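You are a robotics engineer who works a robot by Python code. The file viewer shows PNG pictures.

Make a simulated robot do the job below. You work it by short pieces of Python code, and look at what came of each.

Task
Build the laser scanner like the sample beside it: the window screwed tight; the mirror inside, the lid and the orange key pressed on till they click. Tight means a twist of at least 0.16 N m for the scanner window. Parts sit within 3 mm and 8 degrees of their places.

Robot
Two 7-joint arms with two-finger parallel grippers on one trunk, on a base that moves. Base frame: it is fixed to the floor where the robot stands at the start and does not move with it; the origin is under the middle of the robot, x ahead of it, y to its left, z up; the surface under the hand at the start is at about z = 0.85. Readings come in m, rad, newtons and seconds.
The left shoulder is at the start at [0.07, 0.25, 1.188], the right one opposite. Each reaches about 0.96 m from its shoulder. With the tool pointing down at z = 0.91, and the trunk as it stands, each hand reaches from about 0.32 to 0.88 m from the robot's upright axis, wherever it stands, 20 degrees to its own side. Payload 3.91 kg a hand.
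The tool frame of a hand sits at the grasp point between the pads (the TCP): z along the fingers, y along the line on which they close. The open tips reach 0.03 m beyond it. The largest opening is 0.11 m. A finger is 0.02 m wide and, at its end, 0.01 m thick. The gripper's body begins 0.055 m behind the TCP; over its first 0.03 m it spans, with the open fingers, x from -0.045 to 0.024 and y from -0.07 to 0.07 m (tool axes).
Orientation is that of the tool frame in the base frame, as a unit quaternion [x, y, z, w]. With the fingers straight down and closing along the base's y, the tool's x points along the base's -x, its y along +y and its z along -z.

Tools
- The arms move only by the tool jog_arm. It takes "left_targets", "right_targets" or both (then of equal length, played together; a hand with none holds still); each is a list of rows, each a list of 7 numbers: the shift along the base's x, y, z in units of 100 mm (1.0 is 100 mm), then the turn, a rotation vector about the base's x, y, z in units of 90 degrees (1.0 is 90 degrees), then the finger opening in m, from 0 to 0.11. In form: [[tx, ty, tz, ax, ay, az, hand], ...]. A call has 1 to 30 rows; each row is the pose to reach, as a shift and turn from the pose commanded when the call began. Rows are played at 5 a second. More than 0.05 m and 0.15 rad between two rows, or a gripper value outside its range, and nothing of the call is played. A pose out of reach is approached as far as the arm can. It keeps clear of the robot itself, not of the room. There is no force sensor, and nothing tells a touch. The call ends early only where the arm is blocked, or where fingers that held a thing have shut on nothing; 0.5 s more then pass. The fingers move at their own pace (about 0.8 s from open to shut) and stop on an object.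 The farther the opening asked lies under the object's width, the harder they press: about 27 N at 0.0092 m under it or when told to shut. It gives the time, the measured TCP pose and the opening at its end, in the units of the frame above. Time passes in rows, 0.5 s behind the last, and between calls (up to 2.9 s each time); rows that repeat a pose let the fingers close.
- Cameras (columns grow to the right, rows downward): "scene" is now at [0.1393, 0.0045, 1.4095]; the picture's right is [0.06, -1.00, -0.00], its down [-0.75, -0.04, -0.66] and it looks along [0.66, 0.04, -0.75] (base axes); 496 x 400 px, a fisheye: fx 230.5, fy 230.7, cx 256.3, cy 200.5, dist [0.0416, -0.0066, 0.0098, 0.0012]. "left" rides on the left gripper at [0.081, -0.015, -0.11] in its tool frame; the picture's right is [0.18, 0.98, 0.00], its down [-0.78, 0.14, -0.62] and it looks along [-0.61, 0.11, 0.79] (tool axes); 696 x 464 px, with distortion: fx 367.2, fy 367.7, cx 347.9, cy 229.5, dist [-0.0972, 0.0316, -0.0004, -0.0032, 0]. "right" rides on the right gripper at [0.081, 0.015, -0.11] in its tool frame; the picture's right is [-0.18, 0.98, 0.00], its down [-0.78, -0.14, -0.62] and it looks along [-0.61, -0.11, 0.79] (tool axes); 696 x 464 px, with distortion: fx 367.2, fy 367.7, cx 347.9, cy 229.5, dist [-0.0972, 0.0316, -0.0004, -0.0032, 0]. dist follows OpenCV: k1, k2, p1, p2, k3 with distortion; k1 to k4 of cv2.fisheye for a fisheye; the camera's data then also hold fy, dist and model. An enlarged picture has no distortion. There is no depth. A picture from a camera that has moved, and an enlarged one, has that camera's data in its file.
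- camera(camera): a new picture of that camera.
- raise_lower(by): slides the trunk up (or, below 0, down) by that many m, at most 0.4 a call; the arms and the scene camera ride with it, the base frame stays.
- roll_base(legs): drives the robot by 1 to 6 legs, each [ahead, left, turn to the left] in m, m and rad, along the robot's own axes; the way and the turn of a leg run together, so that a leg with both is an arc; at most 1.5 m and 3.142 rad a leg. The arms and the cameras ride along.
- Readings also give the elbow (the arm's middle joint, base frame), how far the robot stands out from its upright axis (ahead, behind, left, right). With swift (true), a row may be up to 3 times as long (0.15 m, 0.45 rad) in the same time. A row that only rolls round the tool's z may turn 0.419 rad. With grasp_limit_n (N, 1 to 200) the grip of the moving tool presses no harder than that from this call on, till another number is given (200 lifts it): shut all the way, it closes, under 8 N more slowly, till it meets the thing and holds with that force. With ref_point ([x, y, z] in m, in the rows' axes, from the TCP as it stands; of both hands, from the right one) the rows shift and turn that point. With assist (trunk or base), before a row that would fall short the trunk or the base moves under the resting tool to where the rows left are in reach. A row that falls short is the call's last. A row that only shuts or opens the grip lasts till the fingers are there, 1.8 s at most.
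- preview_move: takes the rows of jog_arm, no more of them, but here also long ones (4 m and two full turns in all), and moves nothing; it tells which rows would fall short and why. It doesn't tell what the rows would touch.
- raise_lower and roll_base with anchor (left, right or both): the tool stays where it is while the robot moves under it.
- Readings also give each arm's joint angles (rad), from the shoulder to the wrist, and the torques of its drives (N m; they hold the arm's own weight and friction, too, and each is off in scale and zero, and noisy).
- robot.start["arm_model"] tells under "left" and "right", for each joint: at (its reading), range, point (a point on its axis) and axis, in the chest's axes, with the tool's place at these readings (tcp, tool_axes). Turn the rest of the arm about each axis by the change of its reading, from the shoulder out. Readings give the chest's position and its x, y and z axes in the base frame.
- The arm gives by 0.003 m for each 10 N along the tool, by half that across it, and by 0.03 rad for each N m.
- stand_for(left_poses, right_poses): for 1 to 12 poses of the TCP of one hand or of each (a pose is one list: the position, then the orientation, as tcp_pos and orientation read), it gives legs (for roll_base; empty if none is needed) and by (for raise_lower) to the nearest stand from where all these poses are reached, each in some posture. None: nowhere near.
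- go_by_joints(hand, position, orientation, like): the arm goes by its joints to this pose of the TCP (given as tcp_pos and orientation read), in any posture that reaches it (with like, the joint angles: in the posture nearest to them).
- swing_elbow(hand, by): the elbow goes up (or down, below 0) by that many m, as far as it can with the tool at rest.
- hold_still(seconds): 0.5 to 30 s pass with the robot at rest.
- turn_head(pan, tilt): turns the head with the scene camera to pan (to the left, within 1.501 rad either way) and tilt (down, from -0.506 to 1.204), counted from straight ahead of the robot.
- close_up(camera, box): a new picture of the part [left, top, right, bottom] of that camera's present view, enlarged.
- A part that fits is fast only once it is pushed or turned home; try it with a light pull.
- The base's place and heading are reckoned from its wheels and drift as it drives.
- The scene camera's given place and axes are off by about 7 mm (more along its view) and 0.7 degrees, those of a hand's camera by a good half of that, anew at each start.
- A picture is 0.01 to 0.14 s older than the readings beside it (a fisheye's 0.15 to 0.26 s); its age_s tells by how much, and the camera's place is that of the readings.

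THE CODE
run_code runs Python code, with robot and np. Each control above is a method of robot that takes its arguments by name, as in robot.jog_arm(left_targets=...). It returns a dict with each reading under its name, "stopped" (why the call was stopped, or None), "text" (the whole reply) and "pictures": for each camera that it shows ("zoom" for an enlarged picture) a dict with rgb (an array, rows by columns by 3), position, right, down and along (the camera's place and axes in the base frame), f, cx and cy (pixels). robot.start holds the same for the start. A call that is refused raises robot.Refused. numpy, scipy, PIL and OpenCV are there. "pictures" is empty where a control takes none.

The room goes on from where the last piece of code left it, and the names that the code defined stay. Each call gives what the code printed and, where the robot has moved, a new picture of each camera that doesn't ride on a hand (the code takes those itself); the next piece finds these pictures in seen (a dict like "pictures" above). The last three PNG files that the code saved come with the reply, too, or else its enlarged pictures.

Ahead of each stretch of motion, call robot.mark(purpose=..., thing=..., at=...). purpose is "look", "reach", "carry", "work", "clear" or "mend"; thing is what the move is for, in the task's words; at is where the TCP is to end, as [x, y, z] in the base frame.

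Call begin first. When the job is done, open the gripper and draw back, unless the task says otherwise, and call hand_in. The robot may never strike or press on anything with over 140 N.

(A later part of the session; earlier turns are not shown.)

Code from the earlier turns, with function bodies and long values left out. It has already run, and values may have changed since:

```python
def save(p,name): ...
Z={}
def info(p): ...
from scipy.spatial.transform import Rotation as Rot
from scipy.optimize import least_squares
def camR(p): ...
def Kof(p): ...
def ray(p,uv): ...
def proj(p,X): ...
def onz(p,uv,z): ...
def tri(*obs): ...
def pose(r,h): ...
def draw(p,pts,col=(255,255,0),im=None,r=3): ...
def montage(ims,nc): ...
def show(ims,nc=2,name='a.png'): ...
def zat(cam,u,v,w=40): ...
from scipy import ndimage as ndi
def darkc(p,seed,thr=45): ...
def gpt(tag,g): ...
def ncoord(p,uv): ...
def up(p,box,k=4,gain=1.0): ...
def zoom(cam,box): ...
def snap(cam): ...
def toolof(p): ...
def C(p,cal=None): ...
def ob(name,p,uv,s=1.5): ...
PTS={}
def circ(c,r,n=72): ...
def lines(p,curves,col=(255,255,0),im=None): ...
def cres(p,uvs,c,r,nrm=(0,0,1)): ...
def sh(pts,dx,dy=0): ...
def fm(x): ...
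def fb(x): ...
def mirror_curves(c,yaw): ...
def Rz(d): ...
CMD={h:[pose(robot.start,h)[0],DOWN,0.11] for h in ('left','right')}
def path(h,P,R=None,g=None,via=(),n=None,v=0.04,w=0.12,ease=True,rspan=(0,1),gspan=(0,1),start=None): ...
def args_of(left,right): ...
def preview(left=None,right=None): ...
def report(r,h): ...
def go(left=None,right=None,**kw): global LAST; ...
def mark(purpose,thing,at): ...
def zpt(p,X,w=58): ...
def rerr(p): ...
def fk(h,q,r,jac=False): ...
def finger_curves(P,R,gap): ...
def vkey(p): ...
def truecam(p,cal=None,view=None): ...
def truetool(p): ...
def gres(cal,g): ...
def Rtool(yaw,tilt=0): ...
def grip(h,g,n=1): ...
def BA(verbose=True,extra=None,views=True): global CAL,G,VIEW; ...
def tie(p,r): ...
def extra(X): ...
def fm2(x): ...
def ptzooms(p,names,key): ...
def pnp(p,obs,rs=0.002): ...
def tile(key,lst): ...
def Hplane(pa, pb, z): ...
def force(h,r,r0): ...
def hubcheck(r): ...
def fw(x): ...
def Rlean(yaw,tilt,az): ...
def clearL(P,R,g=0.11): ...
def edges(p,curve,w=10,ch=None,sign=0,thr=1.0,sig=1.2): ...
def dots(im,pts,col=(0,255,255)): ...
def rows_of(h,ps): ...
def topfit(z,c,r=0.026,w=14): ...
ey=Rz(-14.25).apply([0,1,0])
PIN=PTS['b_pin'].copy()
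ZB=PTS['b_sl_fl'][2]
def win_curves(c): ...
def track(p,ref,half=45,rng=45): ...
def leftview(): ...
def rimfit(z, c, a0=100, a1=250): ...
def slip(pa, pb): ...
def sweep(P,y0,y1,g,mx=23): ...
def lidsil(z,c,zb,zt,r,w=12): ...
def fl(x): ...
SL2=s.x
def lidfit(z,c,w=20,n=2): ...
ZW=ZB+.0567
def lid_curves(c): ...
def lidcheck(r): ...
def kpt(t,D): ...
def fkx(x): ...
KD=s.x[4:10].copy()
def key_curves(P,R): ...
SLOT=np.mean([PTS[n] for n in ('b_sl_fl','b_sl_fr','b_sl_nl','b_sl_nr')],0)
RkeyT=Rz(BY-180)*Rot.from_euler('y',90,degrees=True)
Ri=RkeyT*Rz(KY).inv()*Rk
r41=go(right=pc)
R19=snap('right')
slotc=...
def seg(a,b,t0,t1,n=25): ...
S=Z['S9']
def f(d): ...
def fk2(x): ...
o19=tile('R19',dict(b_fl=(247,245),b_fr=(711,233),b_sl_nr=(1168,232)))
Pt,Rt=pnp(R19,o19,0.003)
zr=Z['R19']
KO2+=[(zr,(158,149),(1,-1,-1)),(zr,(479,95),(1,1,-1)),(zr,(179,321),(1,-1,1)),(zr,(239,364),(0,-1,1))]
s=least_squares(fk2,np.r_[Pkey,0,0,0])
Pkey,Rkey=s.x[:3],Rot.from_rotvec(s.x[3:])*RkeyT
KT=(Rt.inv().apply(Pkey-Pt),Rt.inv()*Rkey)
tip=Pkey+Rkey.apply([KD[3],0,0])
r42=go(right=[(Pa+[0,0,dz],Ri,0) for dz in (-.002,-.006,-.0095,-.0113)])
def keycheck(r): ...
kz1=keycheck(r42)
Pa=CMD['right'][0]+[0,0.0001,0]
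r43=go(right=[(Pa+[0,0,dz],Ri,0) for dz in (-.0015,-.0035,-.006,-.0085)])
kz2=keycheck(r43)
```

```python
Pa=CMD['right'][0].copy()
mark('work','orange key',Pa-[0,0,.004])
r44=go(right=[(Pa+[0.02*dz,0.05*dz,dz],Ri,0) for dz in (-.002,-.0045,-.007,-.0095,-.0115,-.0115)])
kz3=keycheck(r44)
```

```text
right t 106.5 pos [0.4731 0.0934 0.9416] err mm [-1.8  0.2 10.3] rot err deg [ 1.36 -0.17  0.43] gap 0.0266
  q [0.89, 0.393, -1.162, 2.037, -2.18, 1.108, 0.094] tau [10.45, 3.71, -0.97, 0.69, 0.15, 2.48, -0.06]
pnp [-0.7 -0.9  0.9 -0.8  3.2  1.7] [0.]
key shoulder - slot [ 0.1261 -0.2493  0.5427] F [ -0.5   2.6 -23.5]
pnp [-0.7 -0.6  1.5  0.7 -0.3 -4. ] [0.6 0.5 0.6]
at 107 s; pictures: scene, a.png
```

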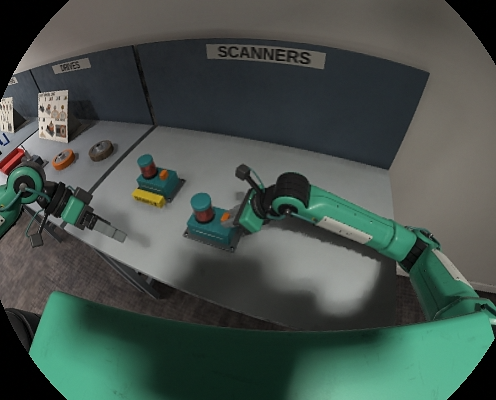

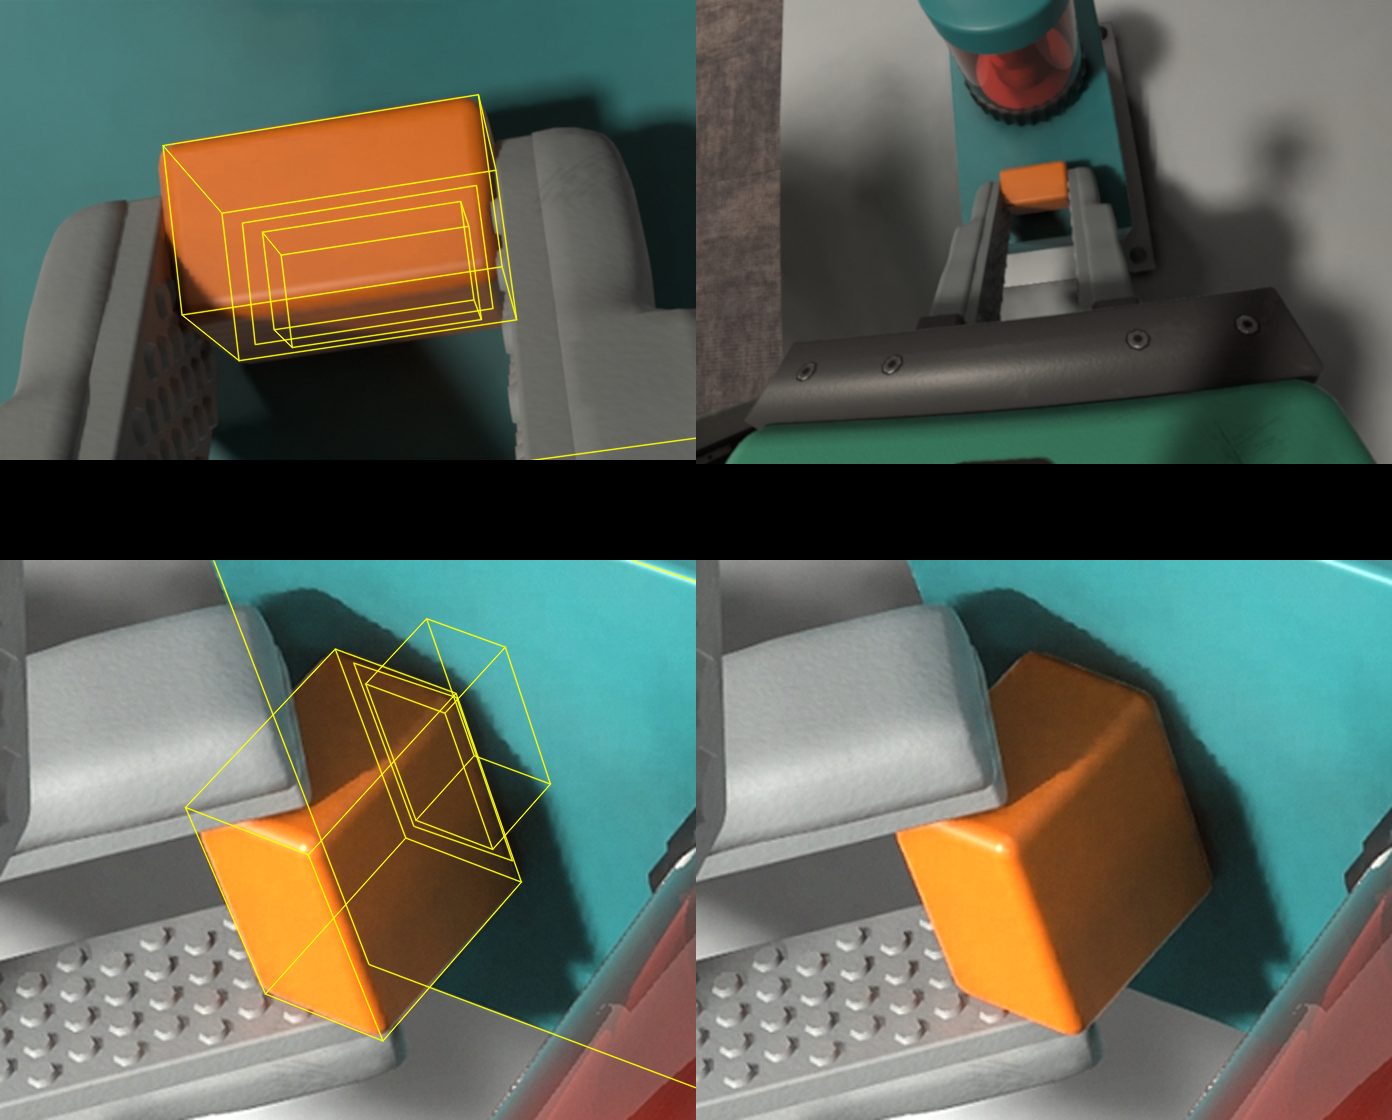

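```python
Pc=CMD['right'][0].copy()
mark('work','orange key',Pc+[0,0,.015])
r45=go(right=[(Pc+[0,0,dz],Ri,0) for dz in (.004,.008)])
r46=go(right=[(Pc+[0,0,dz],Ri,0) for dz in (.009,.011,.0135,.0155)],grasp_limit_n=4)
kz4=keycheck(r46)
ss=np.r_[SL2[:2]-PIN[:2]+SLOT[:2],SLOT[2]]
Z['samk']=up(Z['sam2'],[330,250,490,400],4,1.4)
show([lines(kz3[1],key_curves(SLOT,RkeyT)),lines(kz4[1],key_curves(SLOT,RkeyT)),lines(Z['samk'],key_curves(ss,RkeyT)),lines(up(Z['Lsam'],[180,120,350,270],4),key_curves(ss,RkeyT))],2,'b.png')
```

```text
right t 107.1 pos [0.4734 0.0938 0.9419] err mm [-1.5  0.6  2.6] rot err deg [0.79 0.04 0.3 ] gap 0.0266
  q [0.897, 0.389, -1.164, 2.037, -2.173, 1.124, 0.099] tau [19.67, 2.11, 5.76, 4.83, 0.06, 0.31, 0.05]
right t 108.2 pos [0.4741 0.0942 0.9445] err mm [-0.8  1.  -2.3] rot err deg [-0.16  0.33  0.11] gap 0.0277
  q [0.911, 0.382, -1.164, 2.04, -2.169, 1.15, 0.115] tau [22.41, -1.41, 10.77, 8.02, -0.35, -1.69, 0.02]
pnp [ 0.3 -0.4  0.1  0.1  0.9  0.9] [0.]
key shoulder - slot [ 0.4804 -0.8907  3.6589] F [-0.4  0.5  5.9]
pnp [-1.2 -0.5  0.6 -0.1 -0.1 -2.8] [0.7 0.4 0.4]
at 108 s; pictures: scene, a.png, b.png
```

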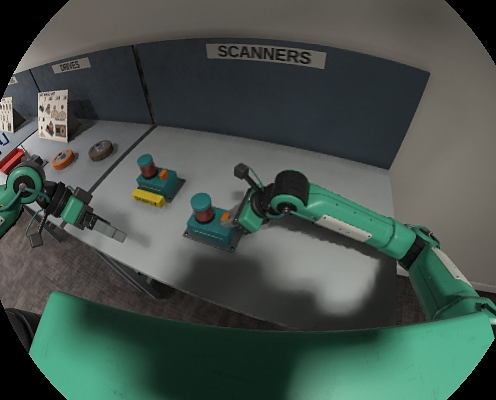

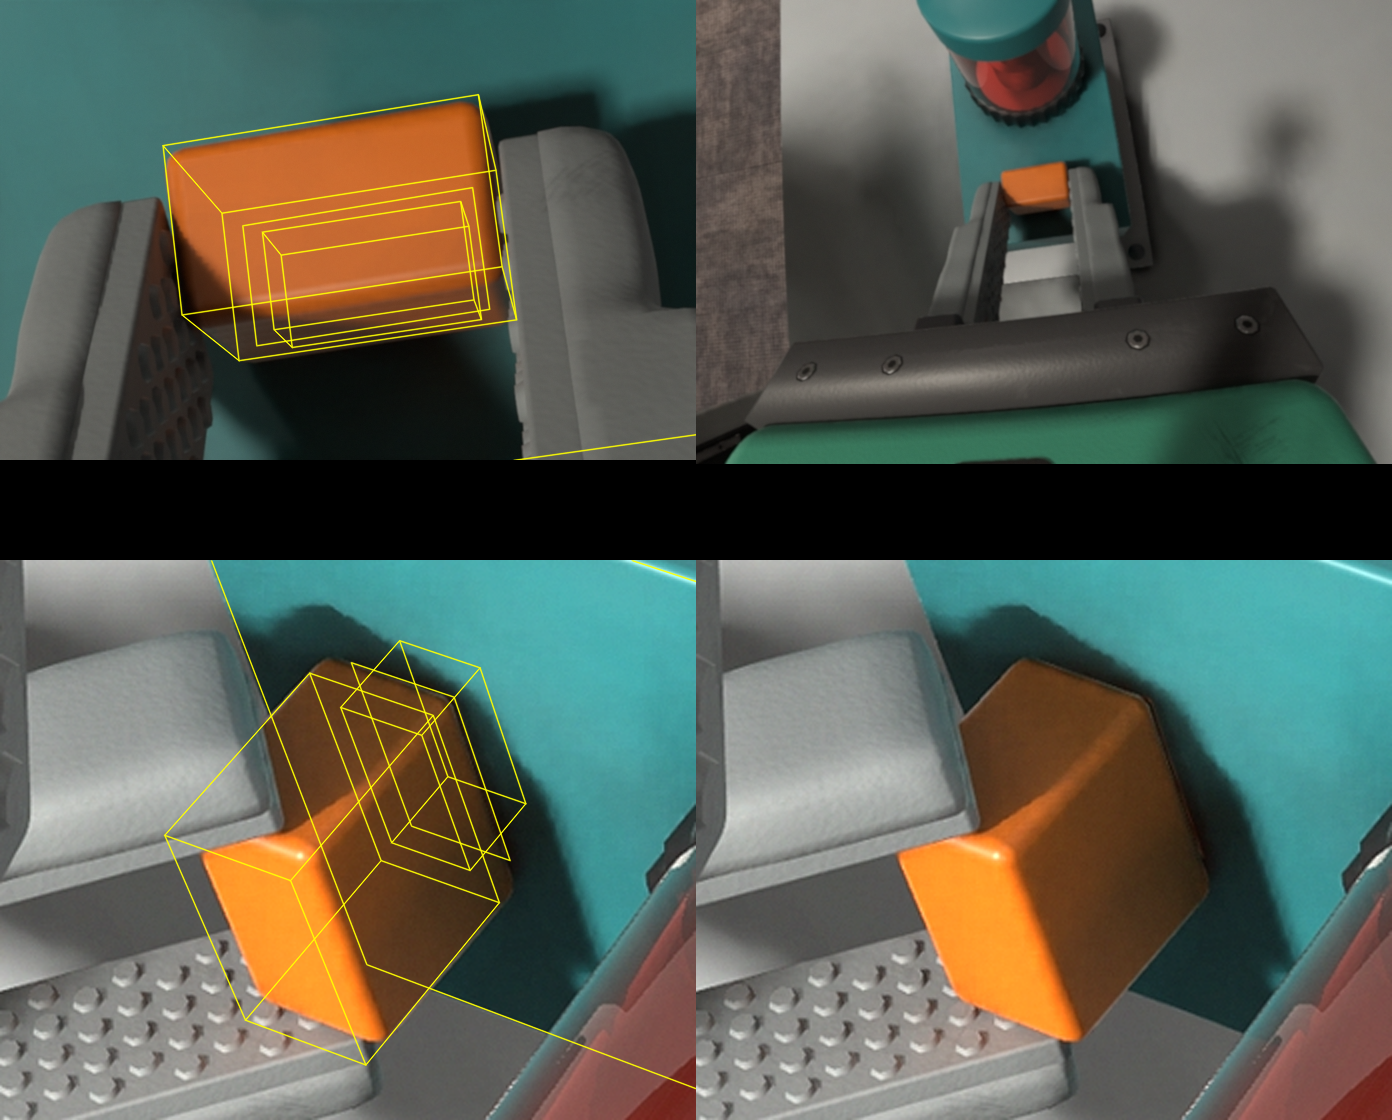

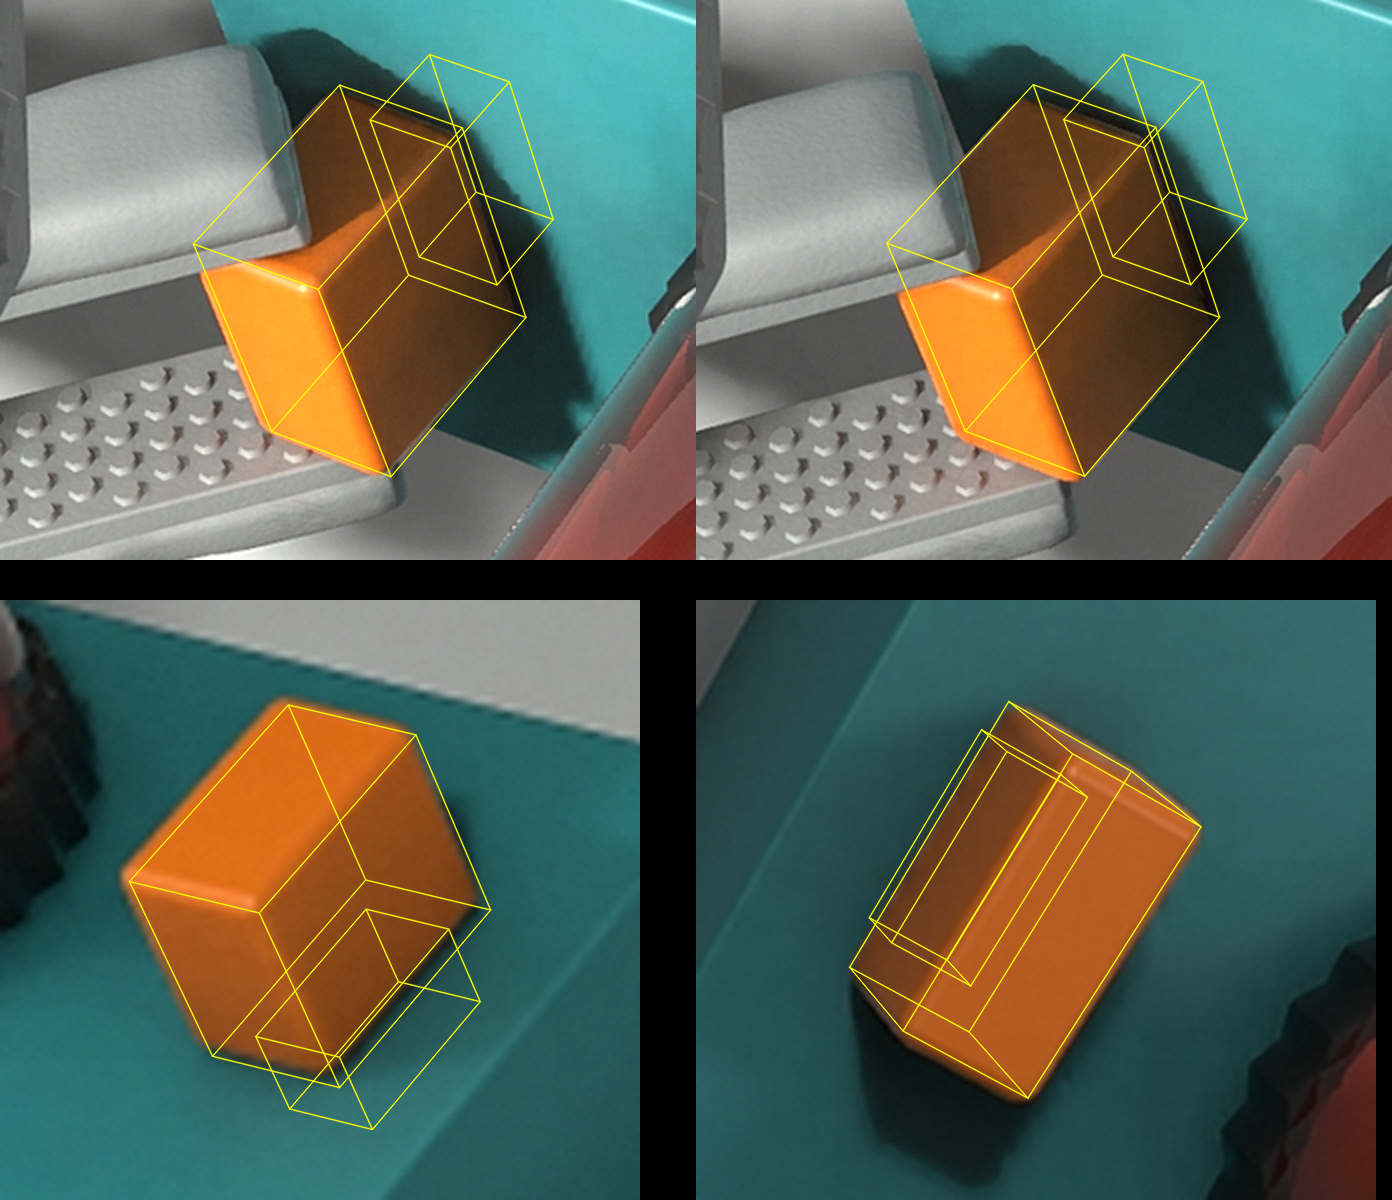

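```python
S10=snap('scene'); Z['S10']=up(zpt(S10,ss+[-.005,-.008,.005],13),[90,90,420,420],4,1.4)
sh_=ss-SLOT
boxs=[np.array([PTS[n]+sh_ for n in ('b_fl','b_fr','b_nr','b_nl','b_fl')])]
show([lines(Z['S10'],key_curves(ss+[0,0,.001],RkeyT)+boxs)],1,'a.png'); show([Z['S10']],1,'b.png')
def hl(z,P):
    u,v=proj(C(z),P)[0]; u0,v0=int(u)-40,int(v)-30; g=ndi.gaussian_filter(z['rgb'][v0:v0+70,u0:u0+60,2].astype(float),1.5); m=z['rgb'][v0:v0+70,u0:u0+60,0]>240
    g=np.where(m,g,0); w=np.clip(g-0.7*g.max(),0,None); c=ndi.center_of_mass(w); return np.array([c[1]+u0,c[0]+v0])
Pc_=SLOT+RkeyT.apply(kpt((1,-1,-1),KD))
for nm,z,dz in (('above',Z['LP17'],None),('mouth',kz1[1],.0119),('mid',kz2[1],.006),('press',kz3[1],0),('pull',kz4[1],0)):
    P=Pkey+Rkey.apply(kpt((1,-1,-1),KD)) if dz is None else Pc_+[0,0,dz]
    d=hl(z,P)-proj(C(z),P)[0]; e=(proj(C(z),P+[0,0,.001])-proj(C(z),P))[0]; print(nm,d,'along z mm',d@e/(e@e))
```

```text
above [-6.2724 -9.2926] along z mm -0.2715600031514125
mouth [-5.8608 -9.9206] along z mm -0.3554663169998043
mid [-8.2528 -4.135 ] along z mm 0.2479621596469442
press [-15.6309  -1.1744] along z mm 0.9972489838194026
pull [-16.4285   6.9739] along z mm 1.6924152465965066
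at 108 s; pictures: a.png, b.png
```

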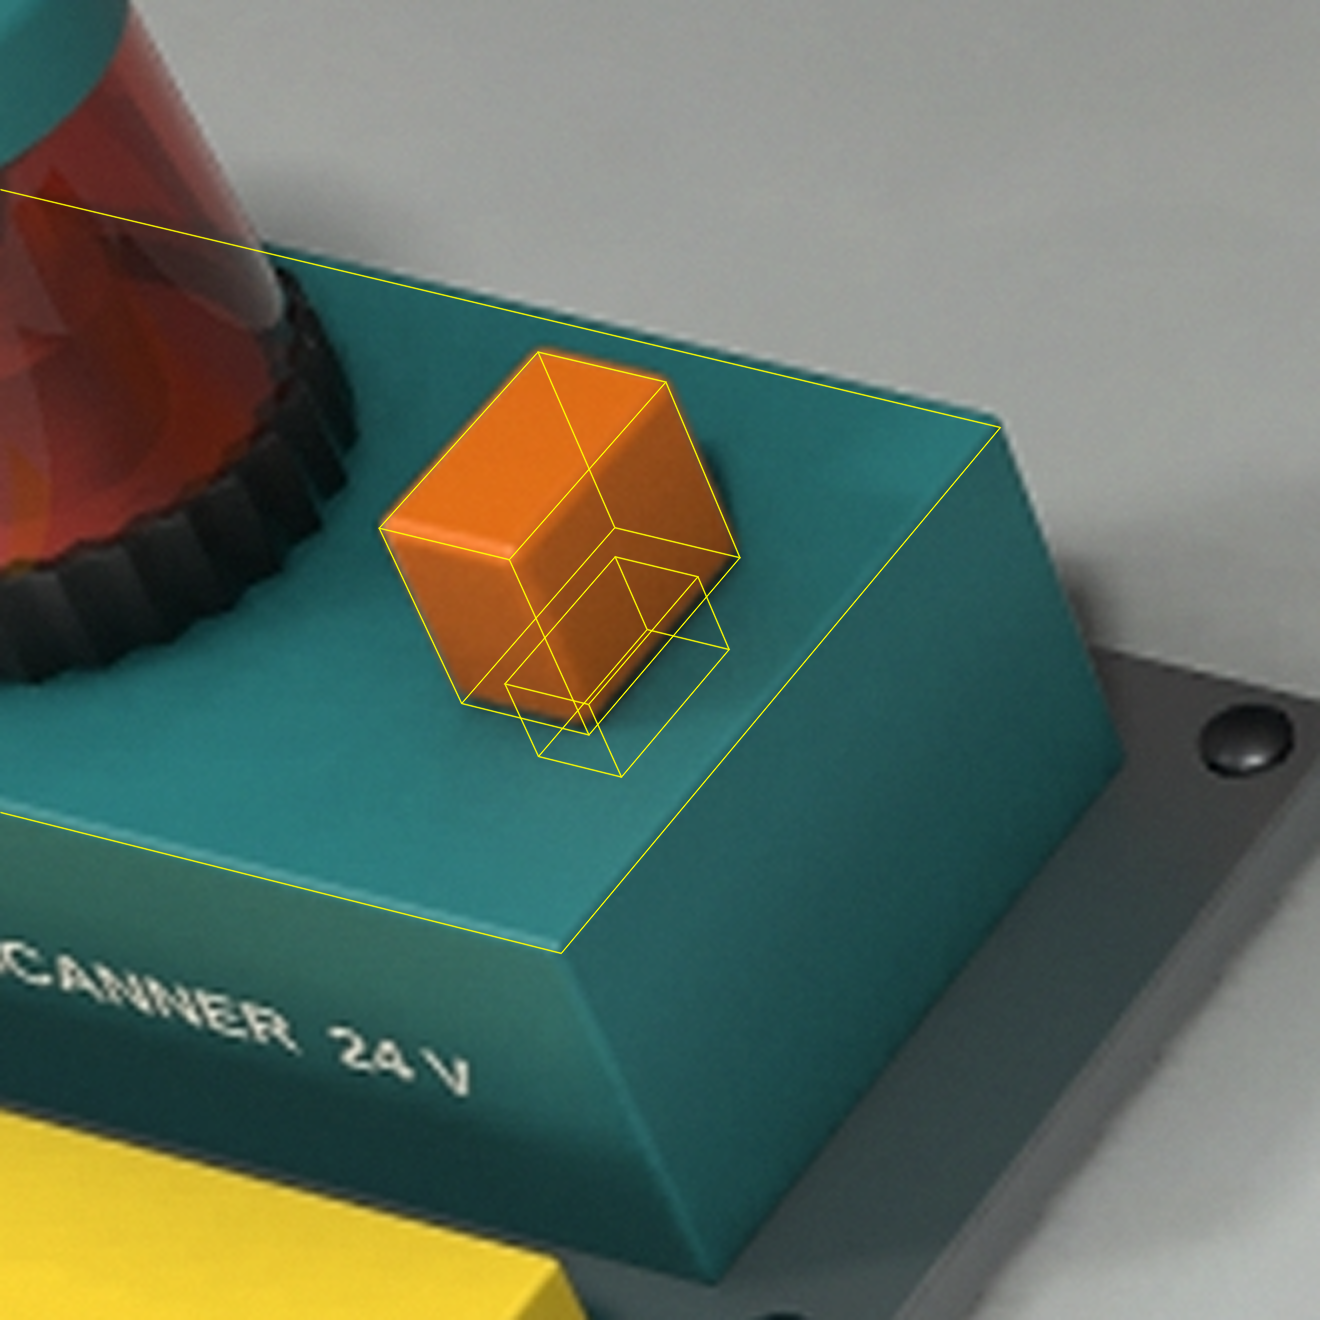

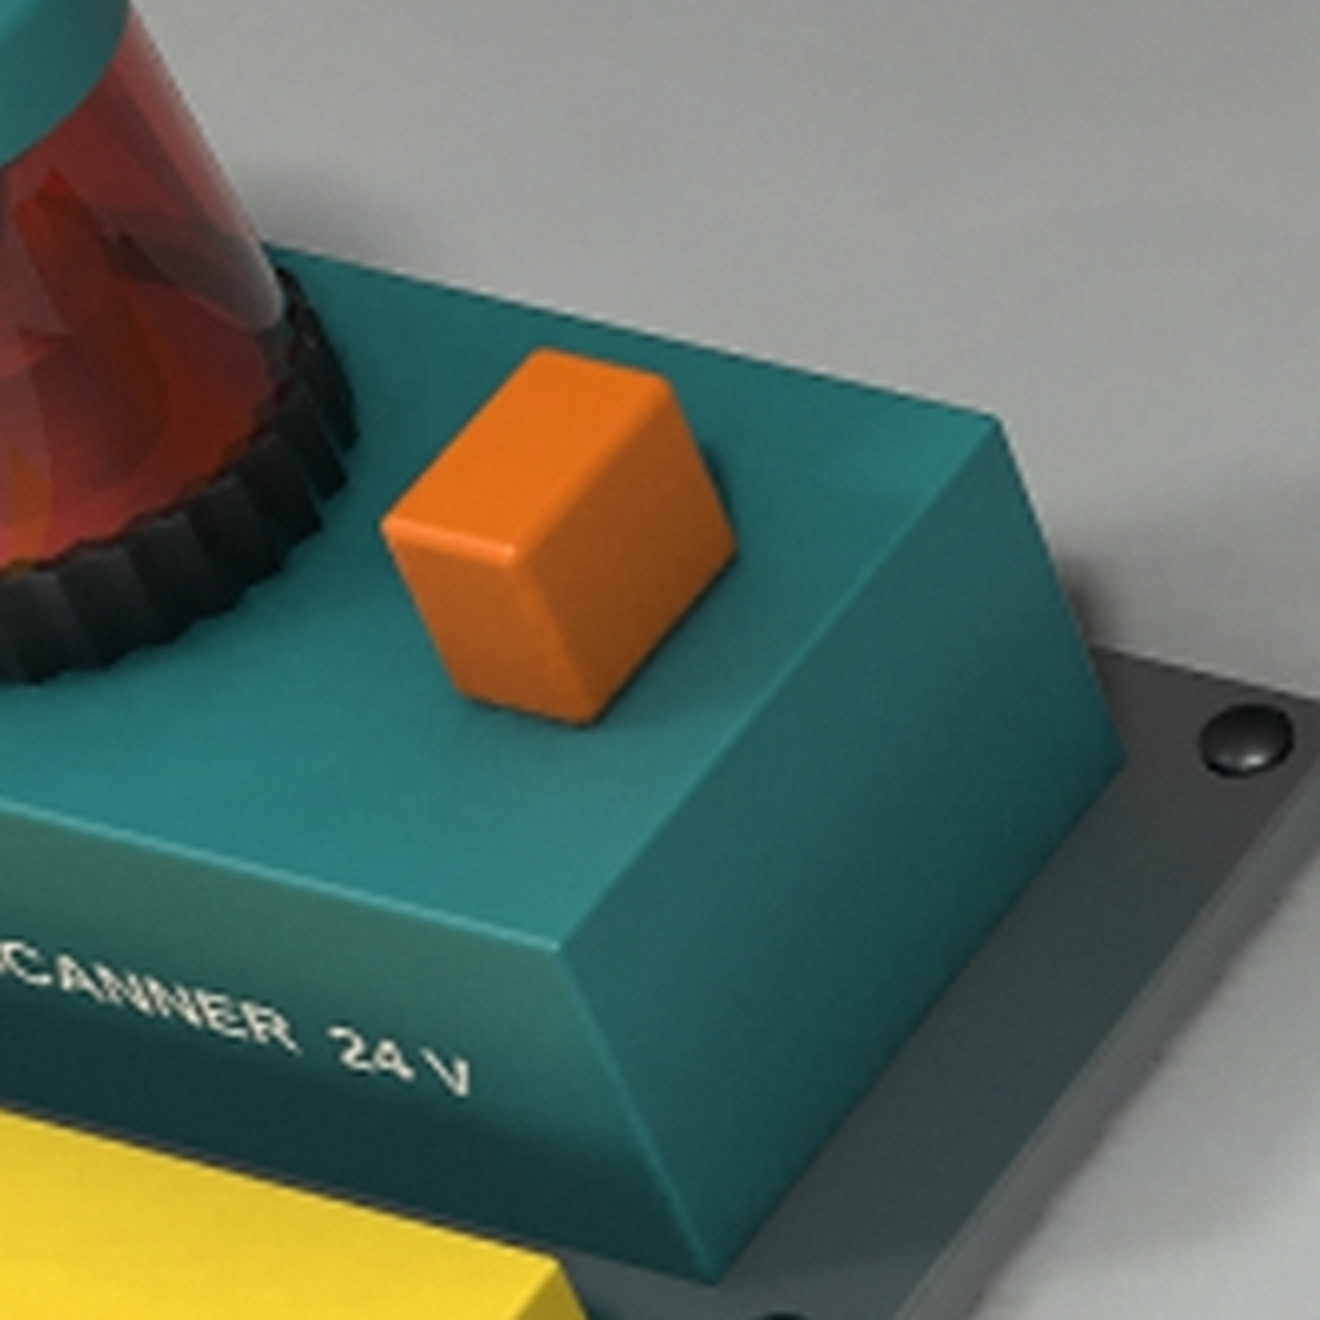

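```python
Pc=CMD['right'][0].copy()
def pr(dz):
    F=max(0,(-dz-0.005)/0.000362); return (Pc+[0.0002,0.0006,dz],Rot.from_euler('x',-1.2*F/23.5,degrees=True)*Ri,0)
mark('work','orange key',Pc-[0,0,.0035])
r47=go(right=[pr(dz) for dz in (-.002,-.004,-.007,-.010,-.013,-.016,-.018,-.018)],grasp_limit_n=200)
kz5=keycheck(r47)
def keyz(z):
    d=hl(z,Pc_)-proj(C(z),Pc_)[0]-[-6.1,-9.5]; e=(proj(C(z),Pc_+[0,0,.001])-proj(C(z),Pc_))[0]; ey_=(proj(C(z),Pc_+ey*.001)-proj(C(z),Pc_))[0]
    print('key top: up, toward window (mm)',np.linalg.solve(np.c_[e,ey_],d))
for z in (kz3,kz4,kz5): keyz(z[1])
show([lines(z[1],key_curves(SLOT,RkeyT)) for z in (kz3,kz5)],2,'b.png')
```

```text
right t 109.8 pos [0.474  0.0932 0.9462] err mm [-1.1 -0.6 17.4] rot err deg [ 1.92 -0.64  0.26] gap 0.0271
  q [0.904, 0.386, -1.166, 2.035, -2.18, 1.133, 0.101] tau [7.68, 6.18, -4.06, -1.8, 0.12, 3.59, -0.03]
pnp [-0.5 -1.1  1.5 -1.7  1.6  0.5] [0.1]
key shoulder - slot [ 0.3545 -0.7936  4.0072] F [  0.8   1.5 -31.6]
pnp [-0.7  0.2  0.2 -0.9  1.6 -4.5] [0.6 0.3 0.4]
key top: up, toward window (mm) [ 1.2502 -0.1846]
key top: up, toward window (mm) [2.1459 0.3793]
key top: up, toward window (mm) [1.1968 0.1144]
at 110 s; pictures: scene, a.png, b.png
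```

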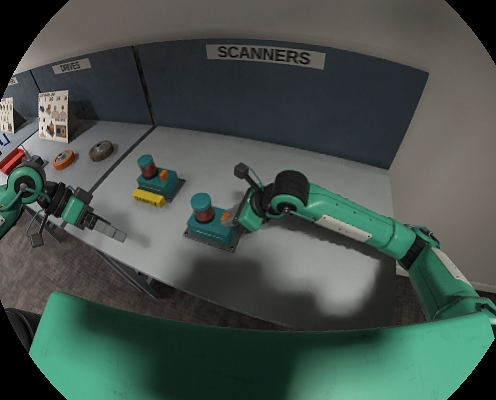

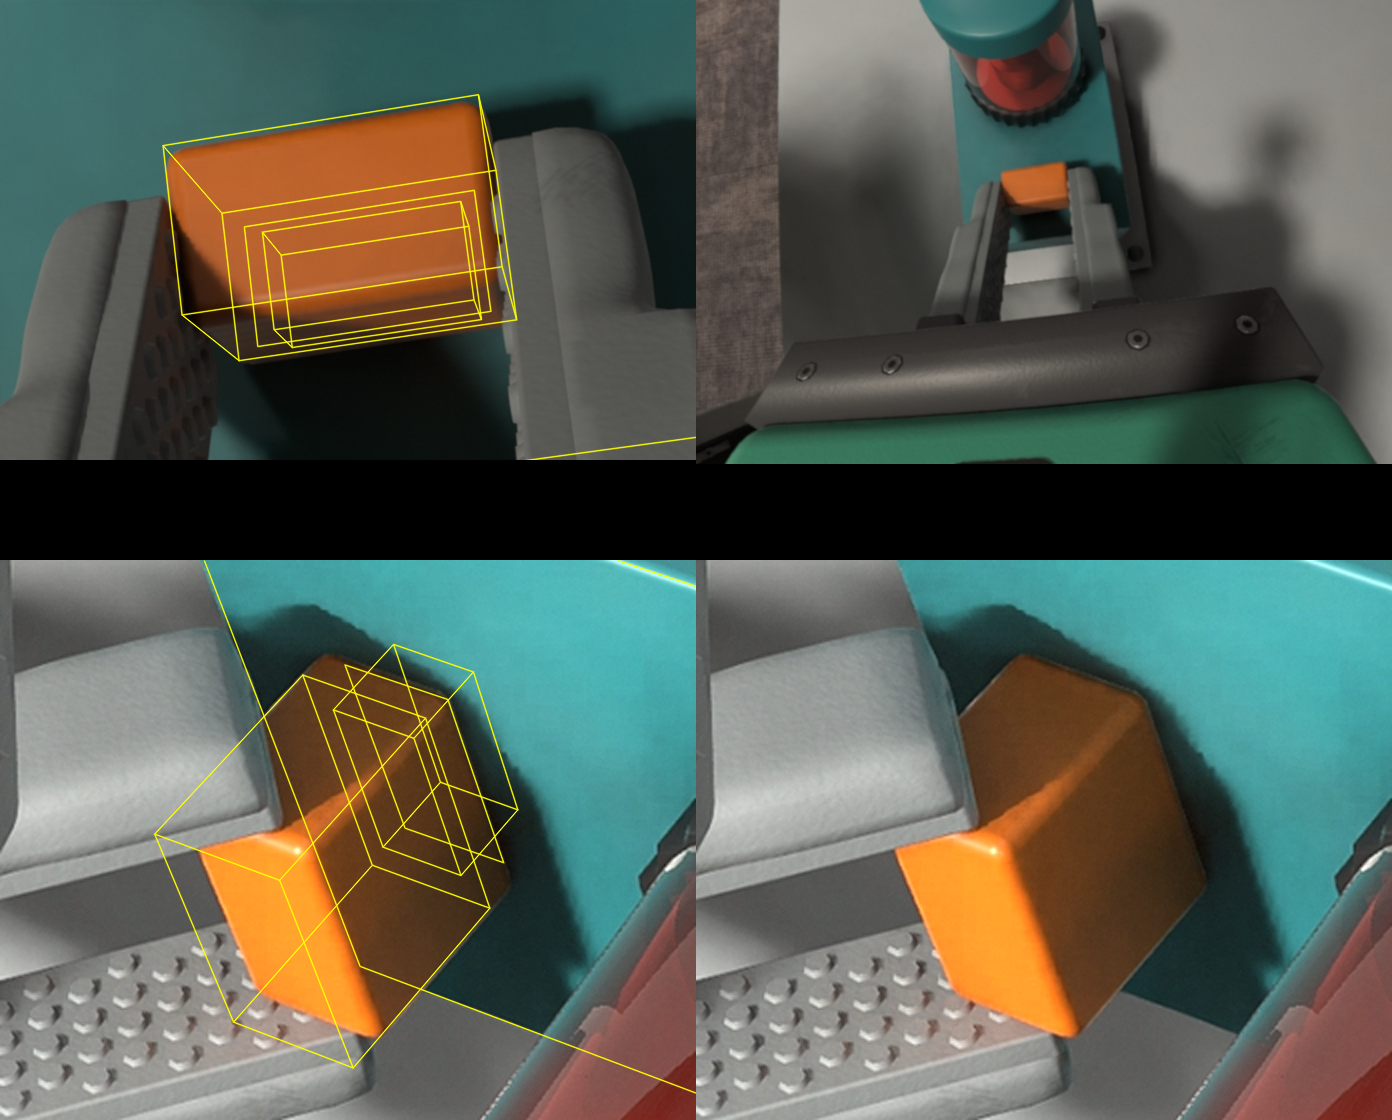

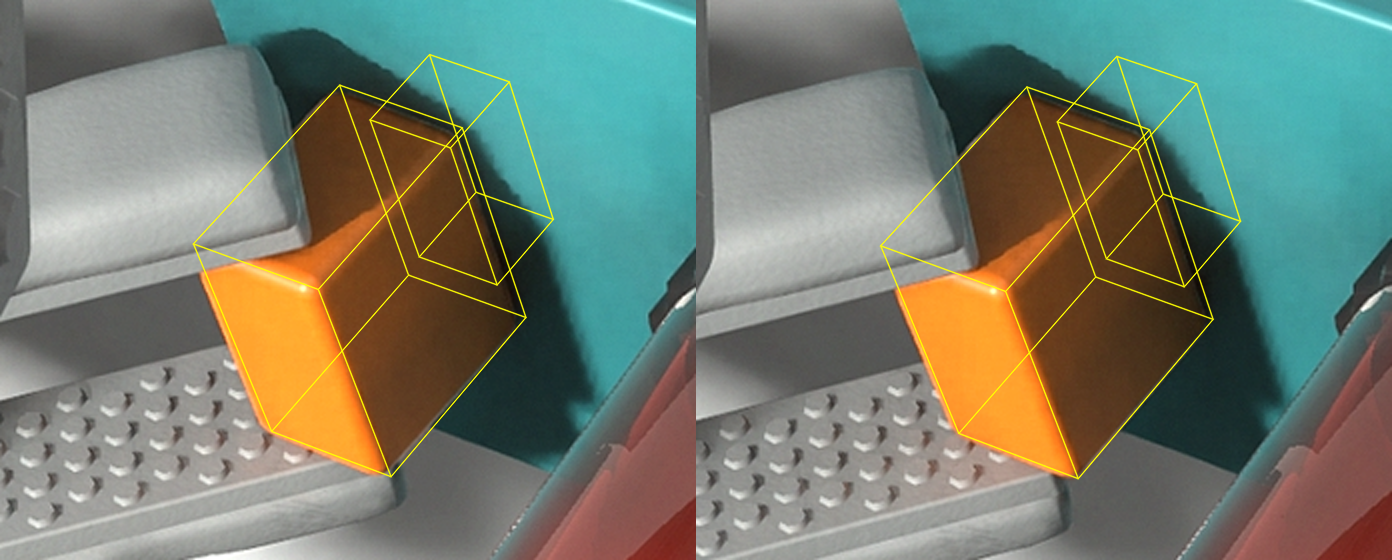

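```python
def keypic():
    l=leftview(); zl=up(zpt(l,SLOT+[0,0,0.012],58),[174,90,522,370],2,1.7); keyz(zl); return zl
S11=snap('scene'); Z['S11']=up(zpt(S11,SLOT+[-.005,.004,.005],13),[50,60,420,430],3,1.4)
mark('work','orange key',Pc+[0,0,.003])
r48=go(right=[pr(dz) for dz in (-.013,-.007,-.003)]); print(force('right',r48,r41))
k6=keypic()
r49=go(right=[pr(dz) for dz in (-.002,-.0005,.001,.0025)],grasp_limit_n=3); print(force('right',r49,r41))
k7=keypic()
show([lines(z,key_curves(SLOT,RkeyT)) for z in (k6,k7)],2)
show([lines(Z['S11'],key_curves(SLOT+[0,0,.001],RkeyT)+slotc[1:])],1,'b.png')
```

```text
right t 110.6 pos [0.4745 0.0937 0.9467] err mm [-0.6 -0.1  2.9] rot err deg [-0.46 -0.02  0.39] gap 0.0271
  q [0.913, 0.38, -1.164, 2.039, -2.173, 1.152, 0.11] tau [21.8, -1.52, 9.0, 6.37, -0.21, -1.74, 0.04]
[1.7 4.1 1.7]
pnp [-0.2  1.1 -0.   0.6 -0.7 -1.5] [0.5 0.4 0.4]
key top: up, toward window (mm) [1.539  0.5897]
right t 111.7 pos [0.4728 0.0934 0.9496] err mm [-2.3 -0.4  0.3] rot err deg [-0.08  0.12 -0.06] gap 0.028
  q [0.916, 0.38, -1.157, 2.044, -2.168, 1.154, 0.119] tau [22.06, 0.29, 8.42, 6.4, -0.27, -0.93, -0.09]
[ 0.7 -0.4  1.7]
pnp [ 0.   1.   0.1  0.8 -0.2 -1.7] [0.4 0.3 0.4]
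key top: up, toward window (mm) [1.7563 1.1668]
at 112 s; pictures: scene, a.png, b.png
```

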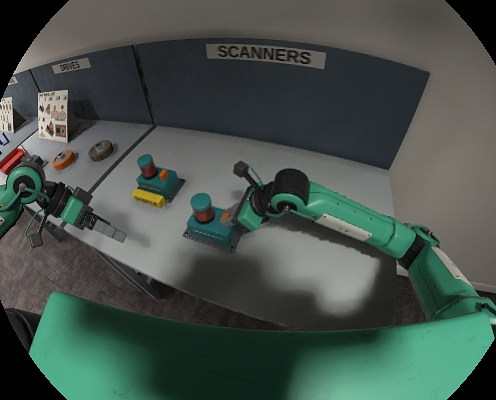

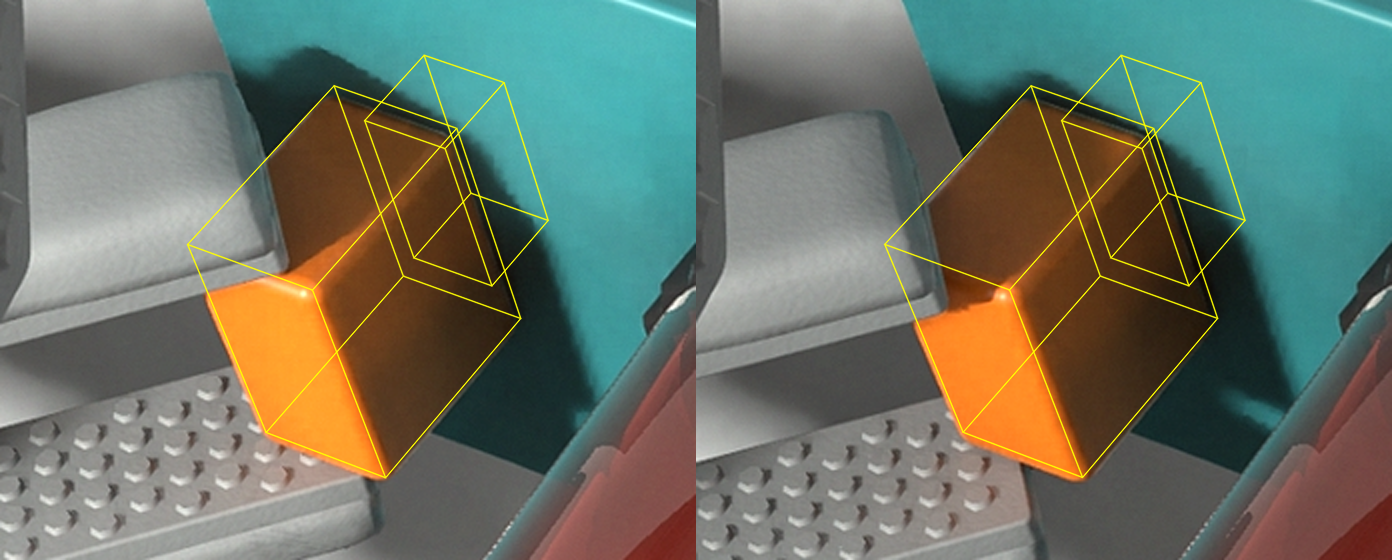

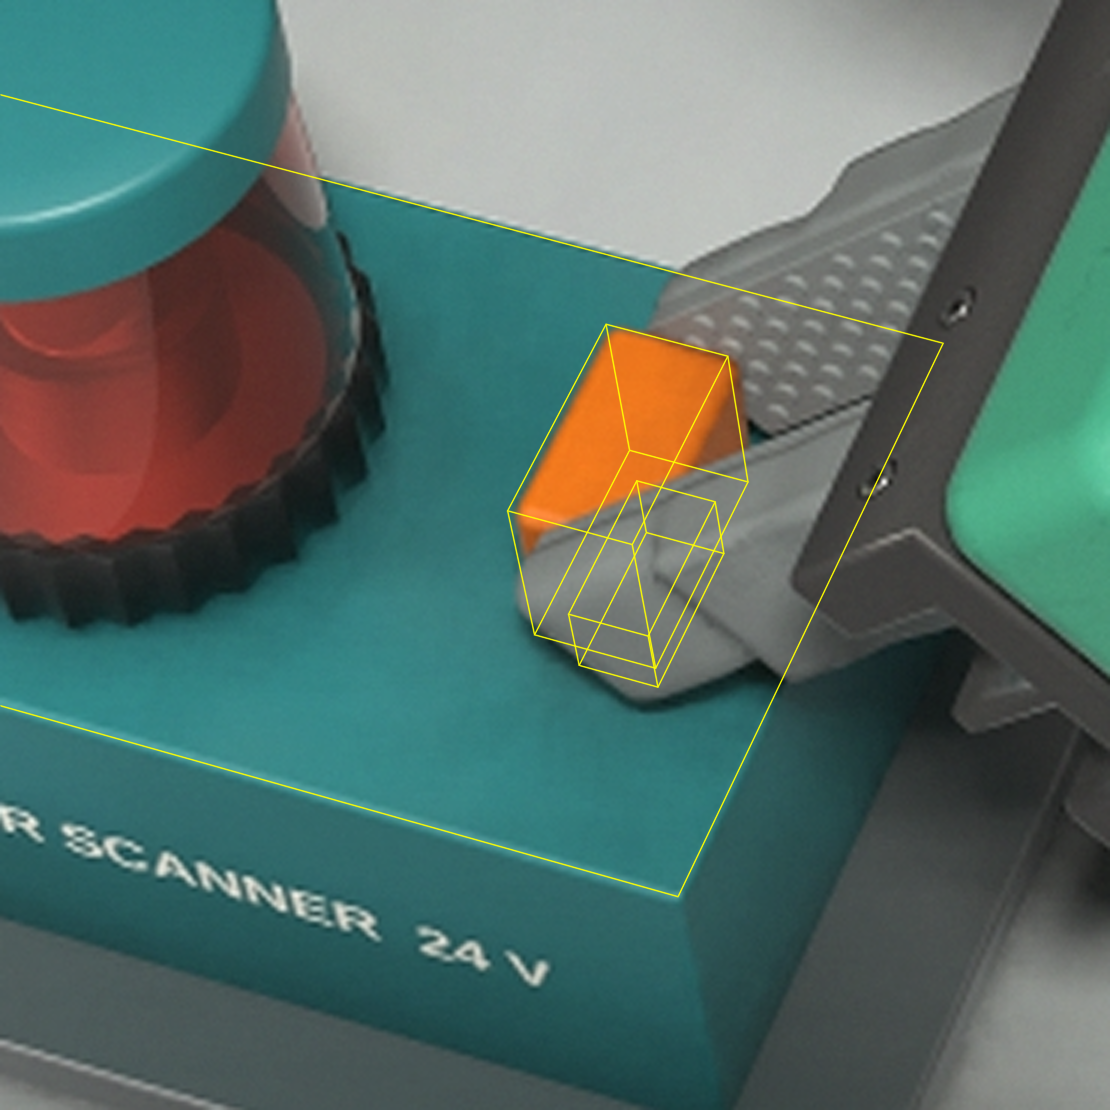

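```python
P0=CMD['right'][0]; Pe=np.array([0.44,-0.06,1.08])
a=[(P0,Ri,0.05)]; ps=a+path('right',Pe,Ri,.09,via=[P0-Ri.apply([0,0,.07])+[0,0,.02]],start=a[-1],n=9)
mark('clear','orange key',Pe)
r50=go(right=ps,grasp_limit_n=200)
k8=keypic()
S12=snap('scene'); Z['S12']=up(zpt(S12,SLOT+[-.005,-.004,.005],13),[60,70,430,440],2,1.4); Z['S12s']=up(zpt(S12,ss+[-.005,-.008,.005],13),[70,70,440,440],2,1.4)
show([lines(Z['S12'],key_curves(SLOT+[0,0,.0005],RkeyT)+slotc[1:]),lines(Z['S12s'],key_curves(ss+[0,0,.0005],RkeyT)+boxs),Z['S12'],Z['S12s']])
LP20=leftview(); zl=zpt(LP20,[.488,.155,.935],85); zl2=zpt(LP20,[*PIN[:2],.94],62)
show([up(zoom('scene',[120,140,255,260]),[0,0,496,496],1,1.3),zl,lines(zl2,mirror_curves([*PIN[:2],ZB+.0087],np.radians(165.8))+lid_curves([*PIN[:2],ZW])),lines(k8,key_curves(SLOT,RkeyT))],2,'b.png')
```

```text
right t 114.6 pos [ 0.4389 -0.0592  1.0815] err mm [-1.1  0.8  1.5] rot err deg [-0.01  0.04 -0.09] gap 0.0908
  q [1.028, 0.747, -0.857, 2.337, -1.728, 1.286, 0.098] tau [18.52, 3.34, 6.49, 1.76, -0.17, -0.86, 0.13]
pnp [ 0.   0.9 -0.1  0.7 -0.4 -1.4] [0.4 0.6 0.5]
key top: up, toward window (mm) [1.8256 0.4495]
pnp [ 0.   0.9 -0.1  0.7 -0.4 -1.4] [0.4 0.6 0.5]
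at 115 s; pictures: scene, a.png, b.png
```

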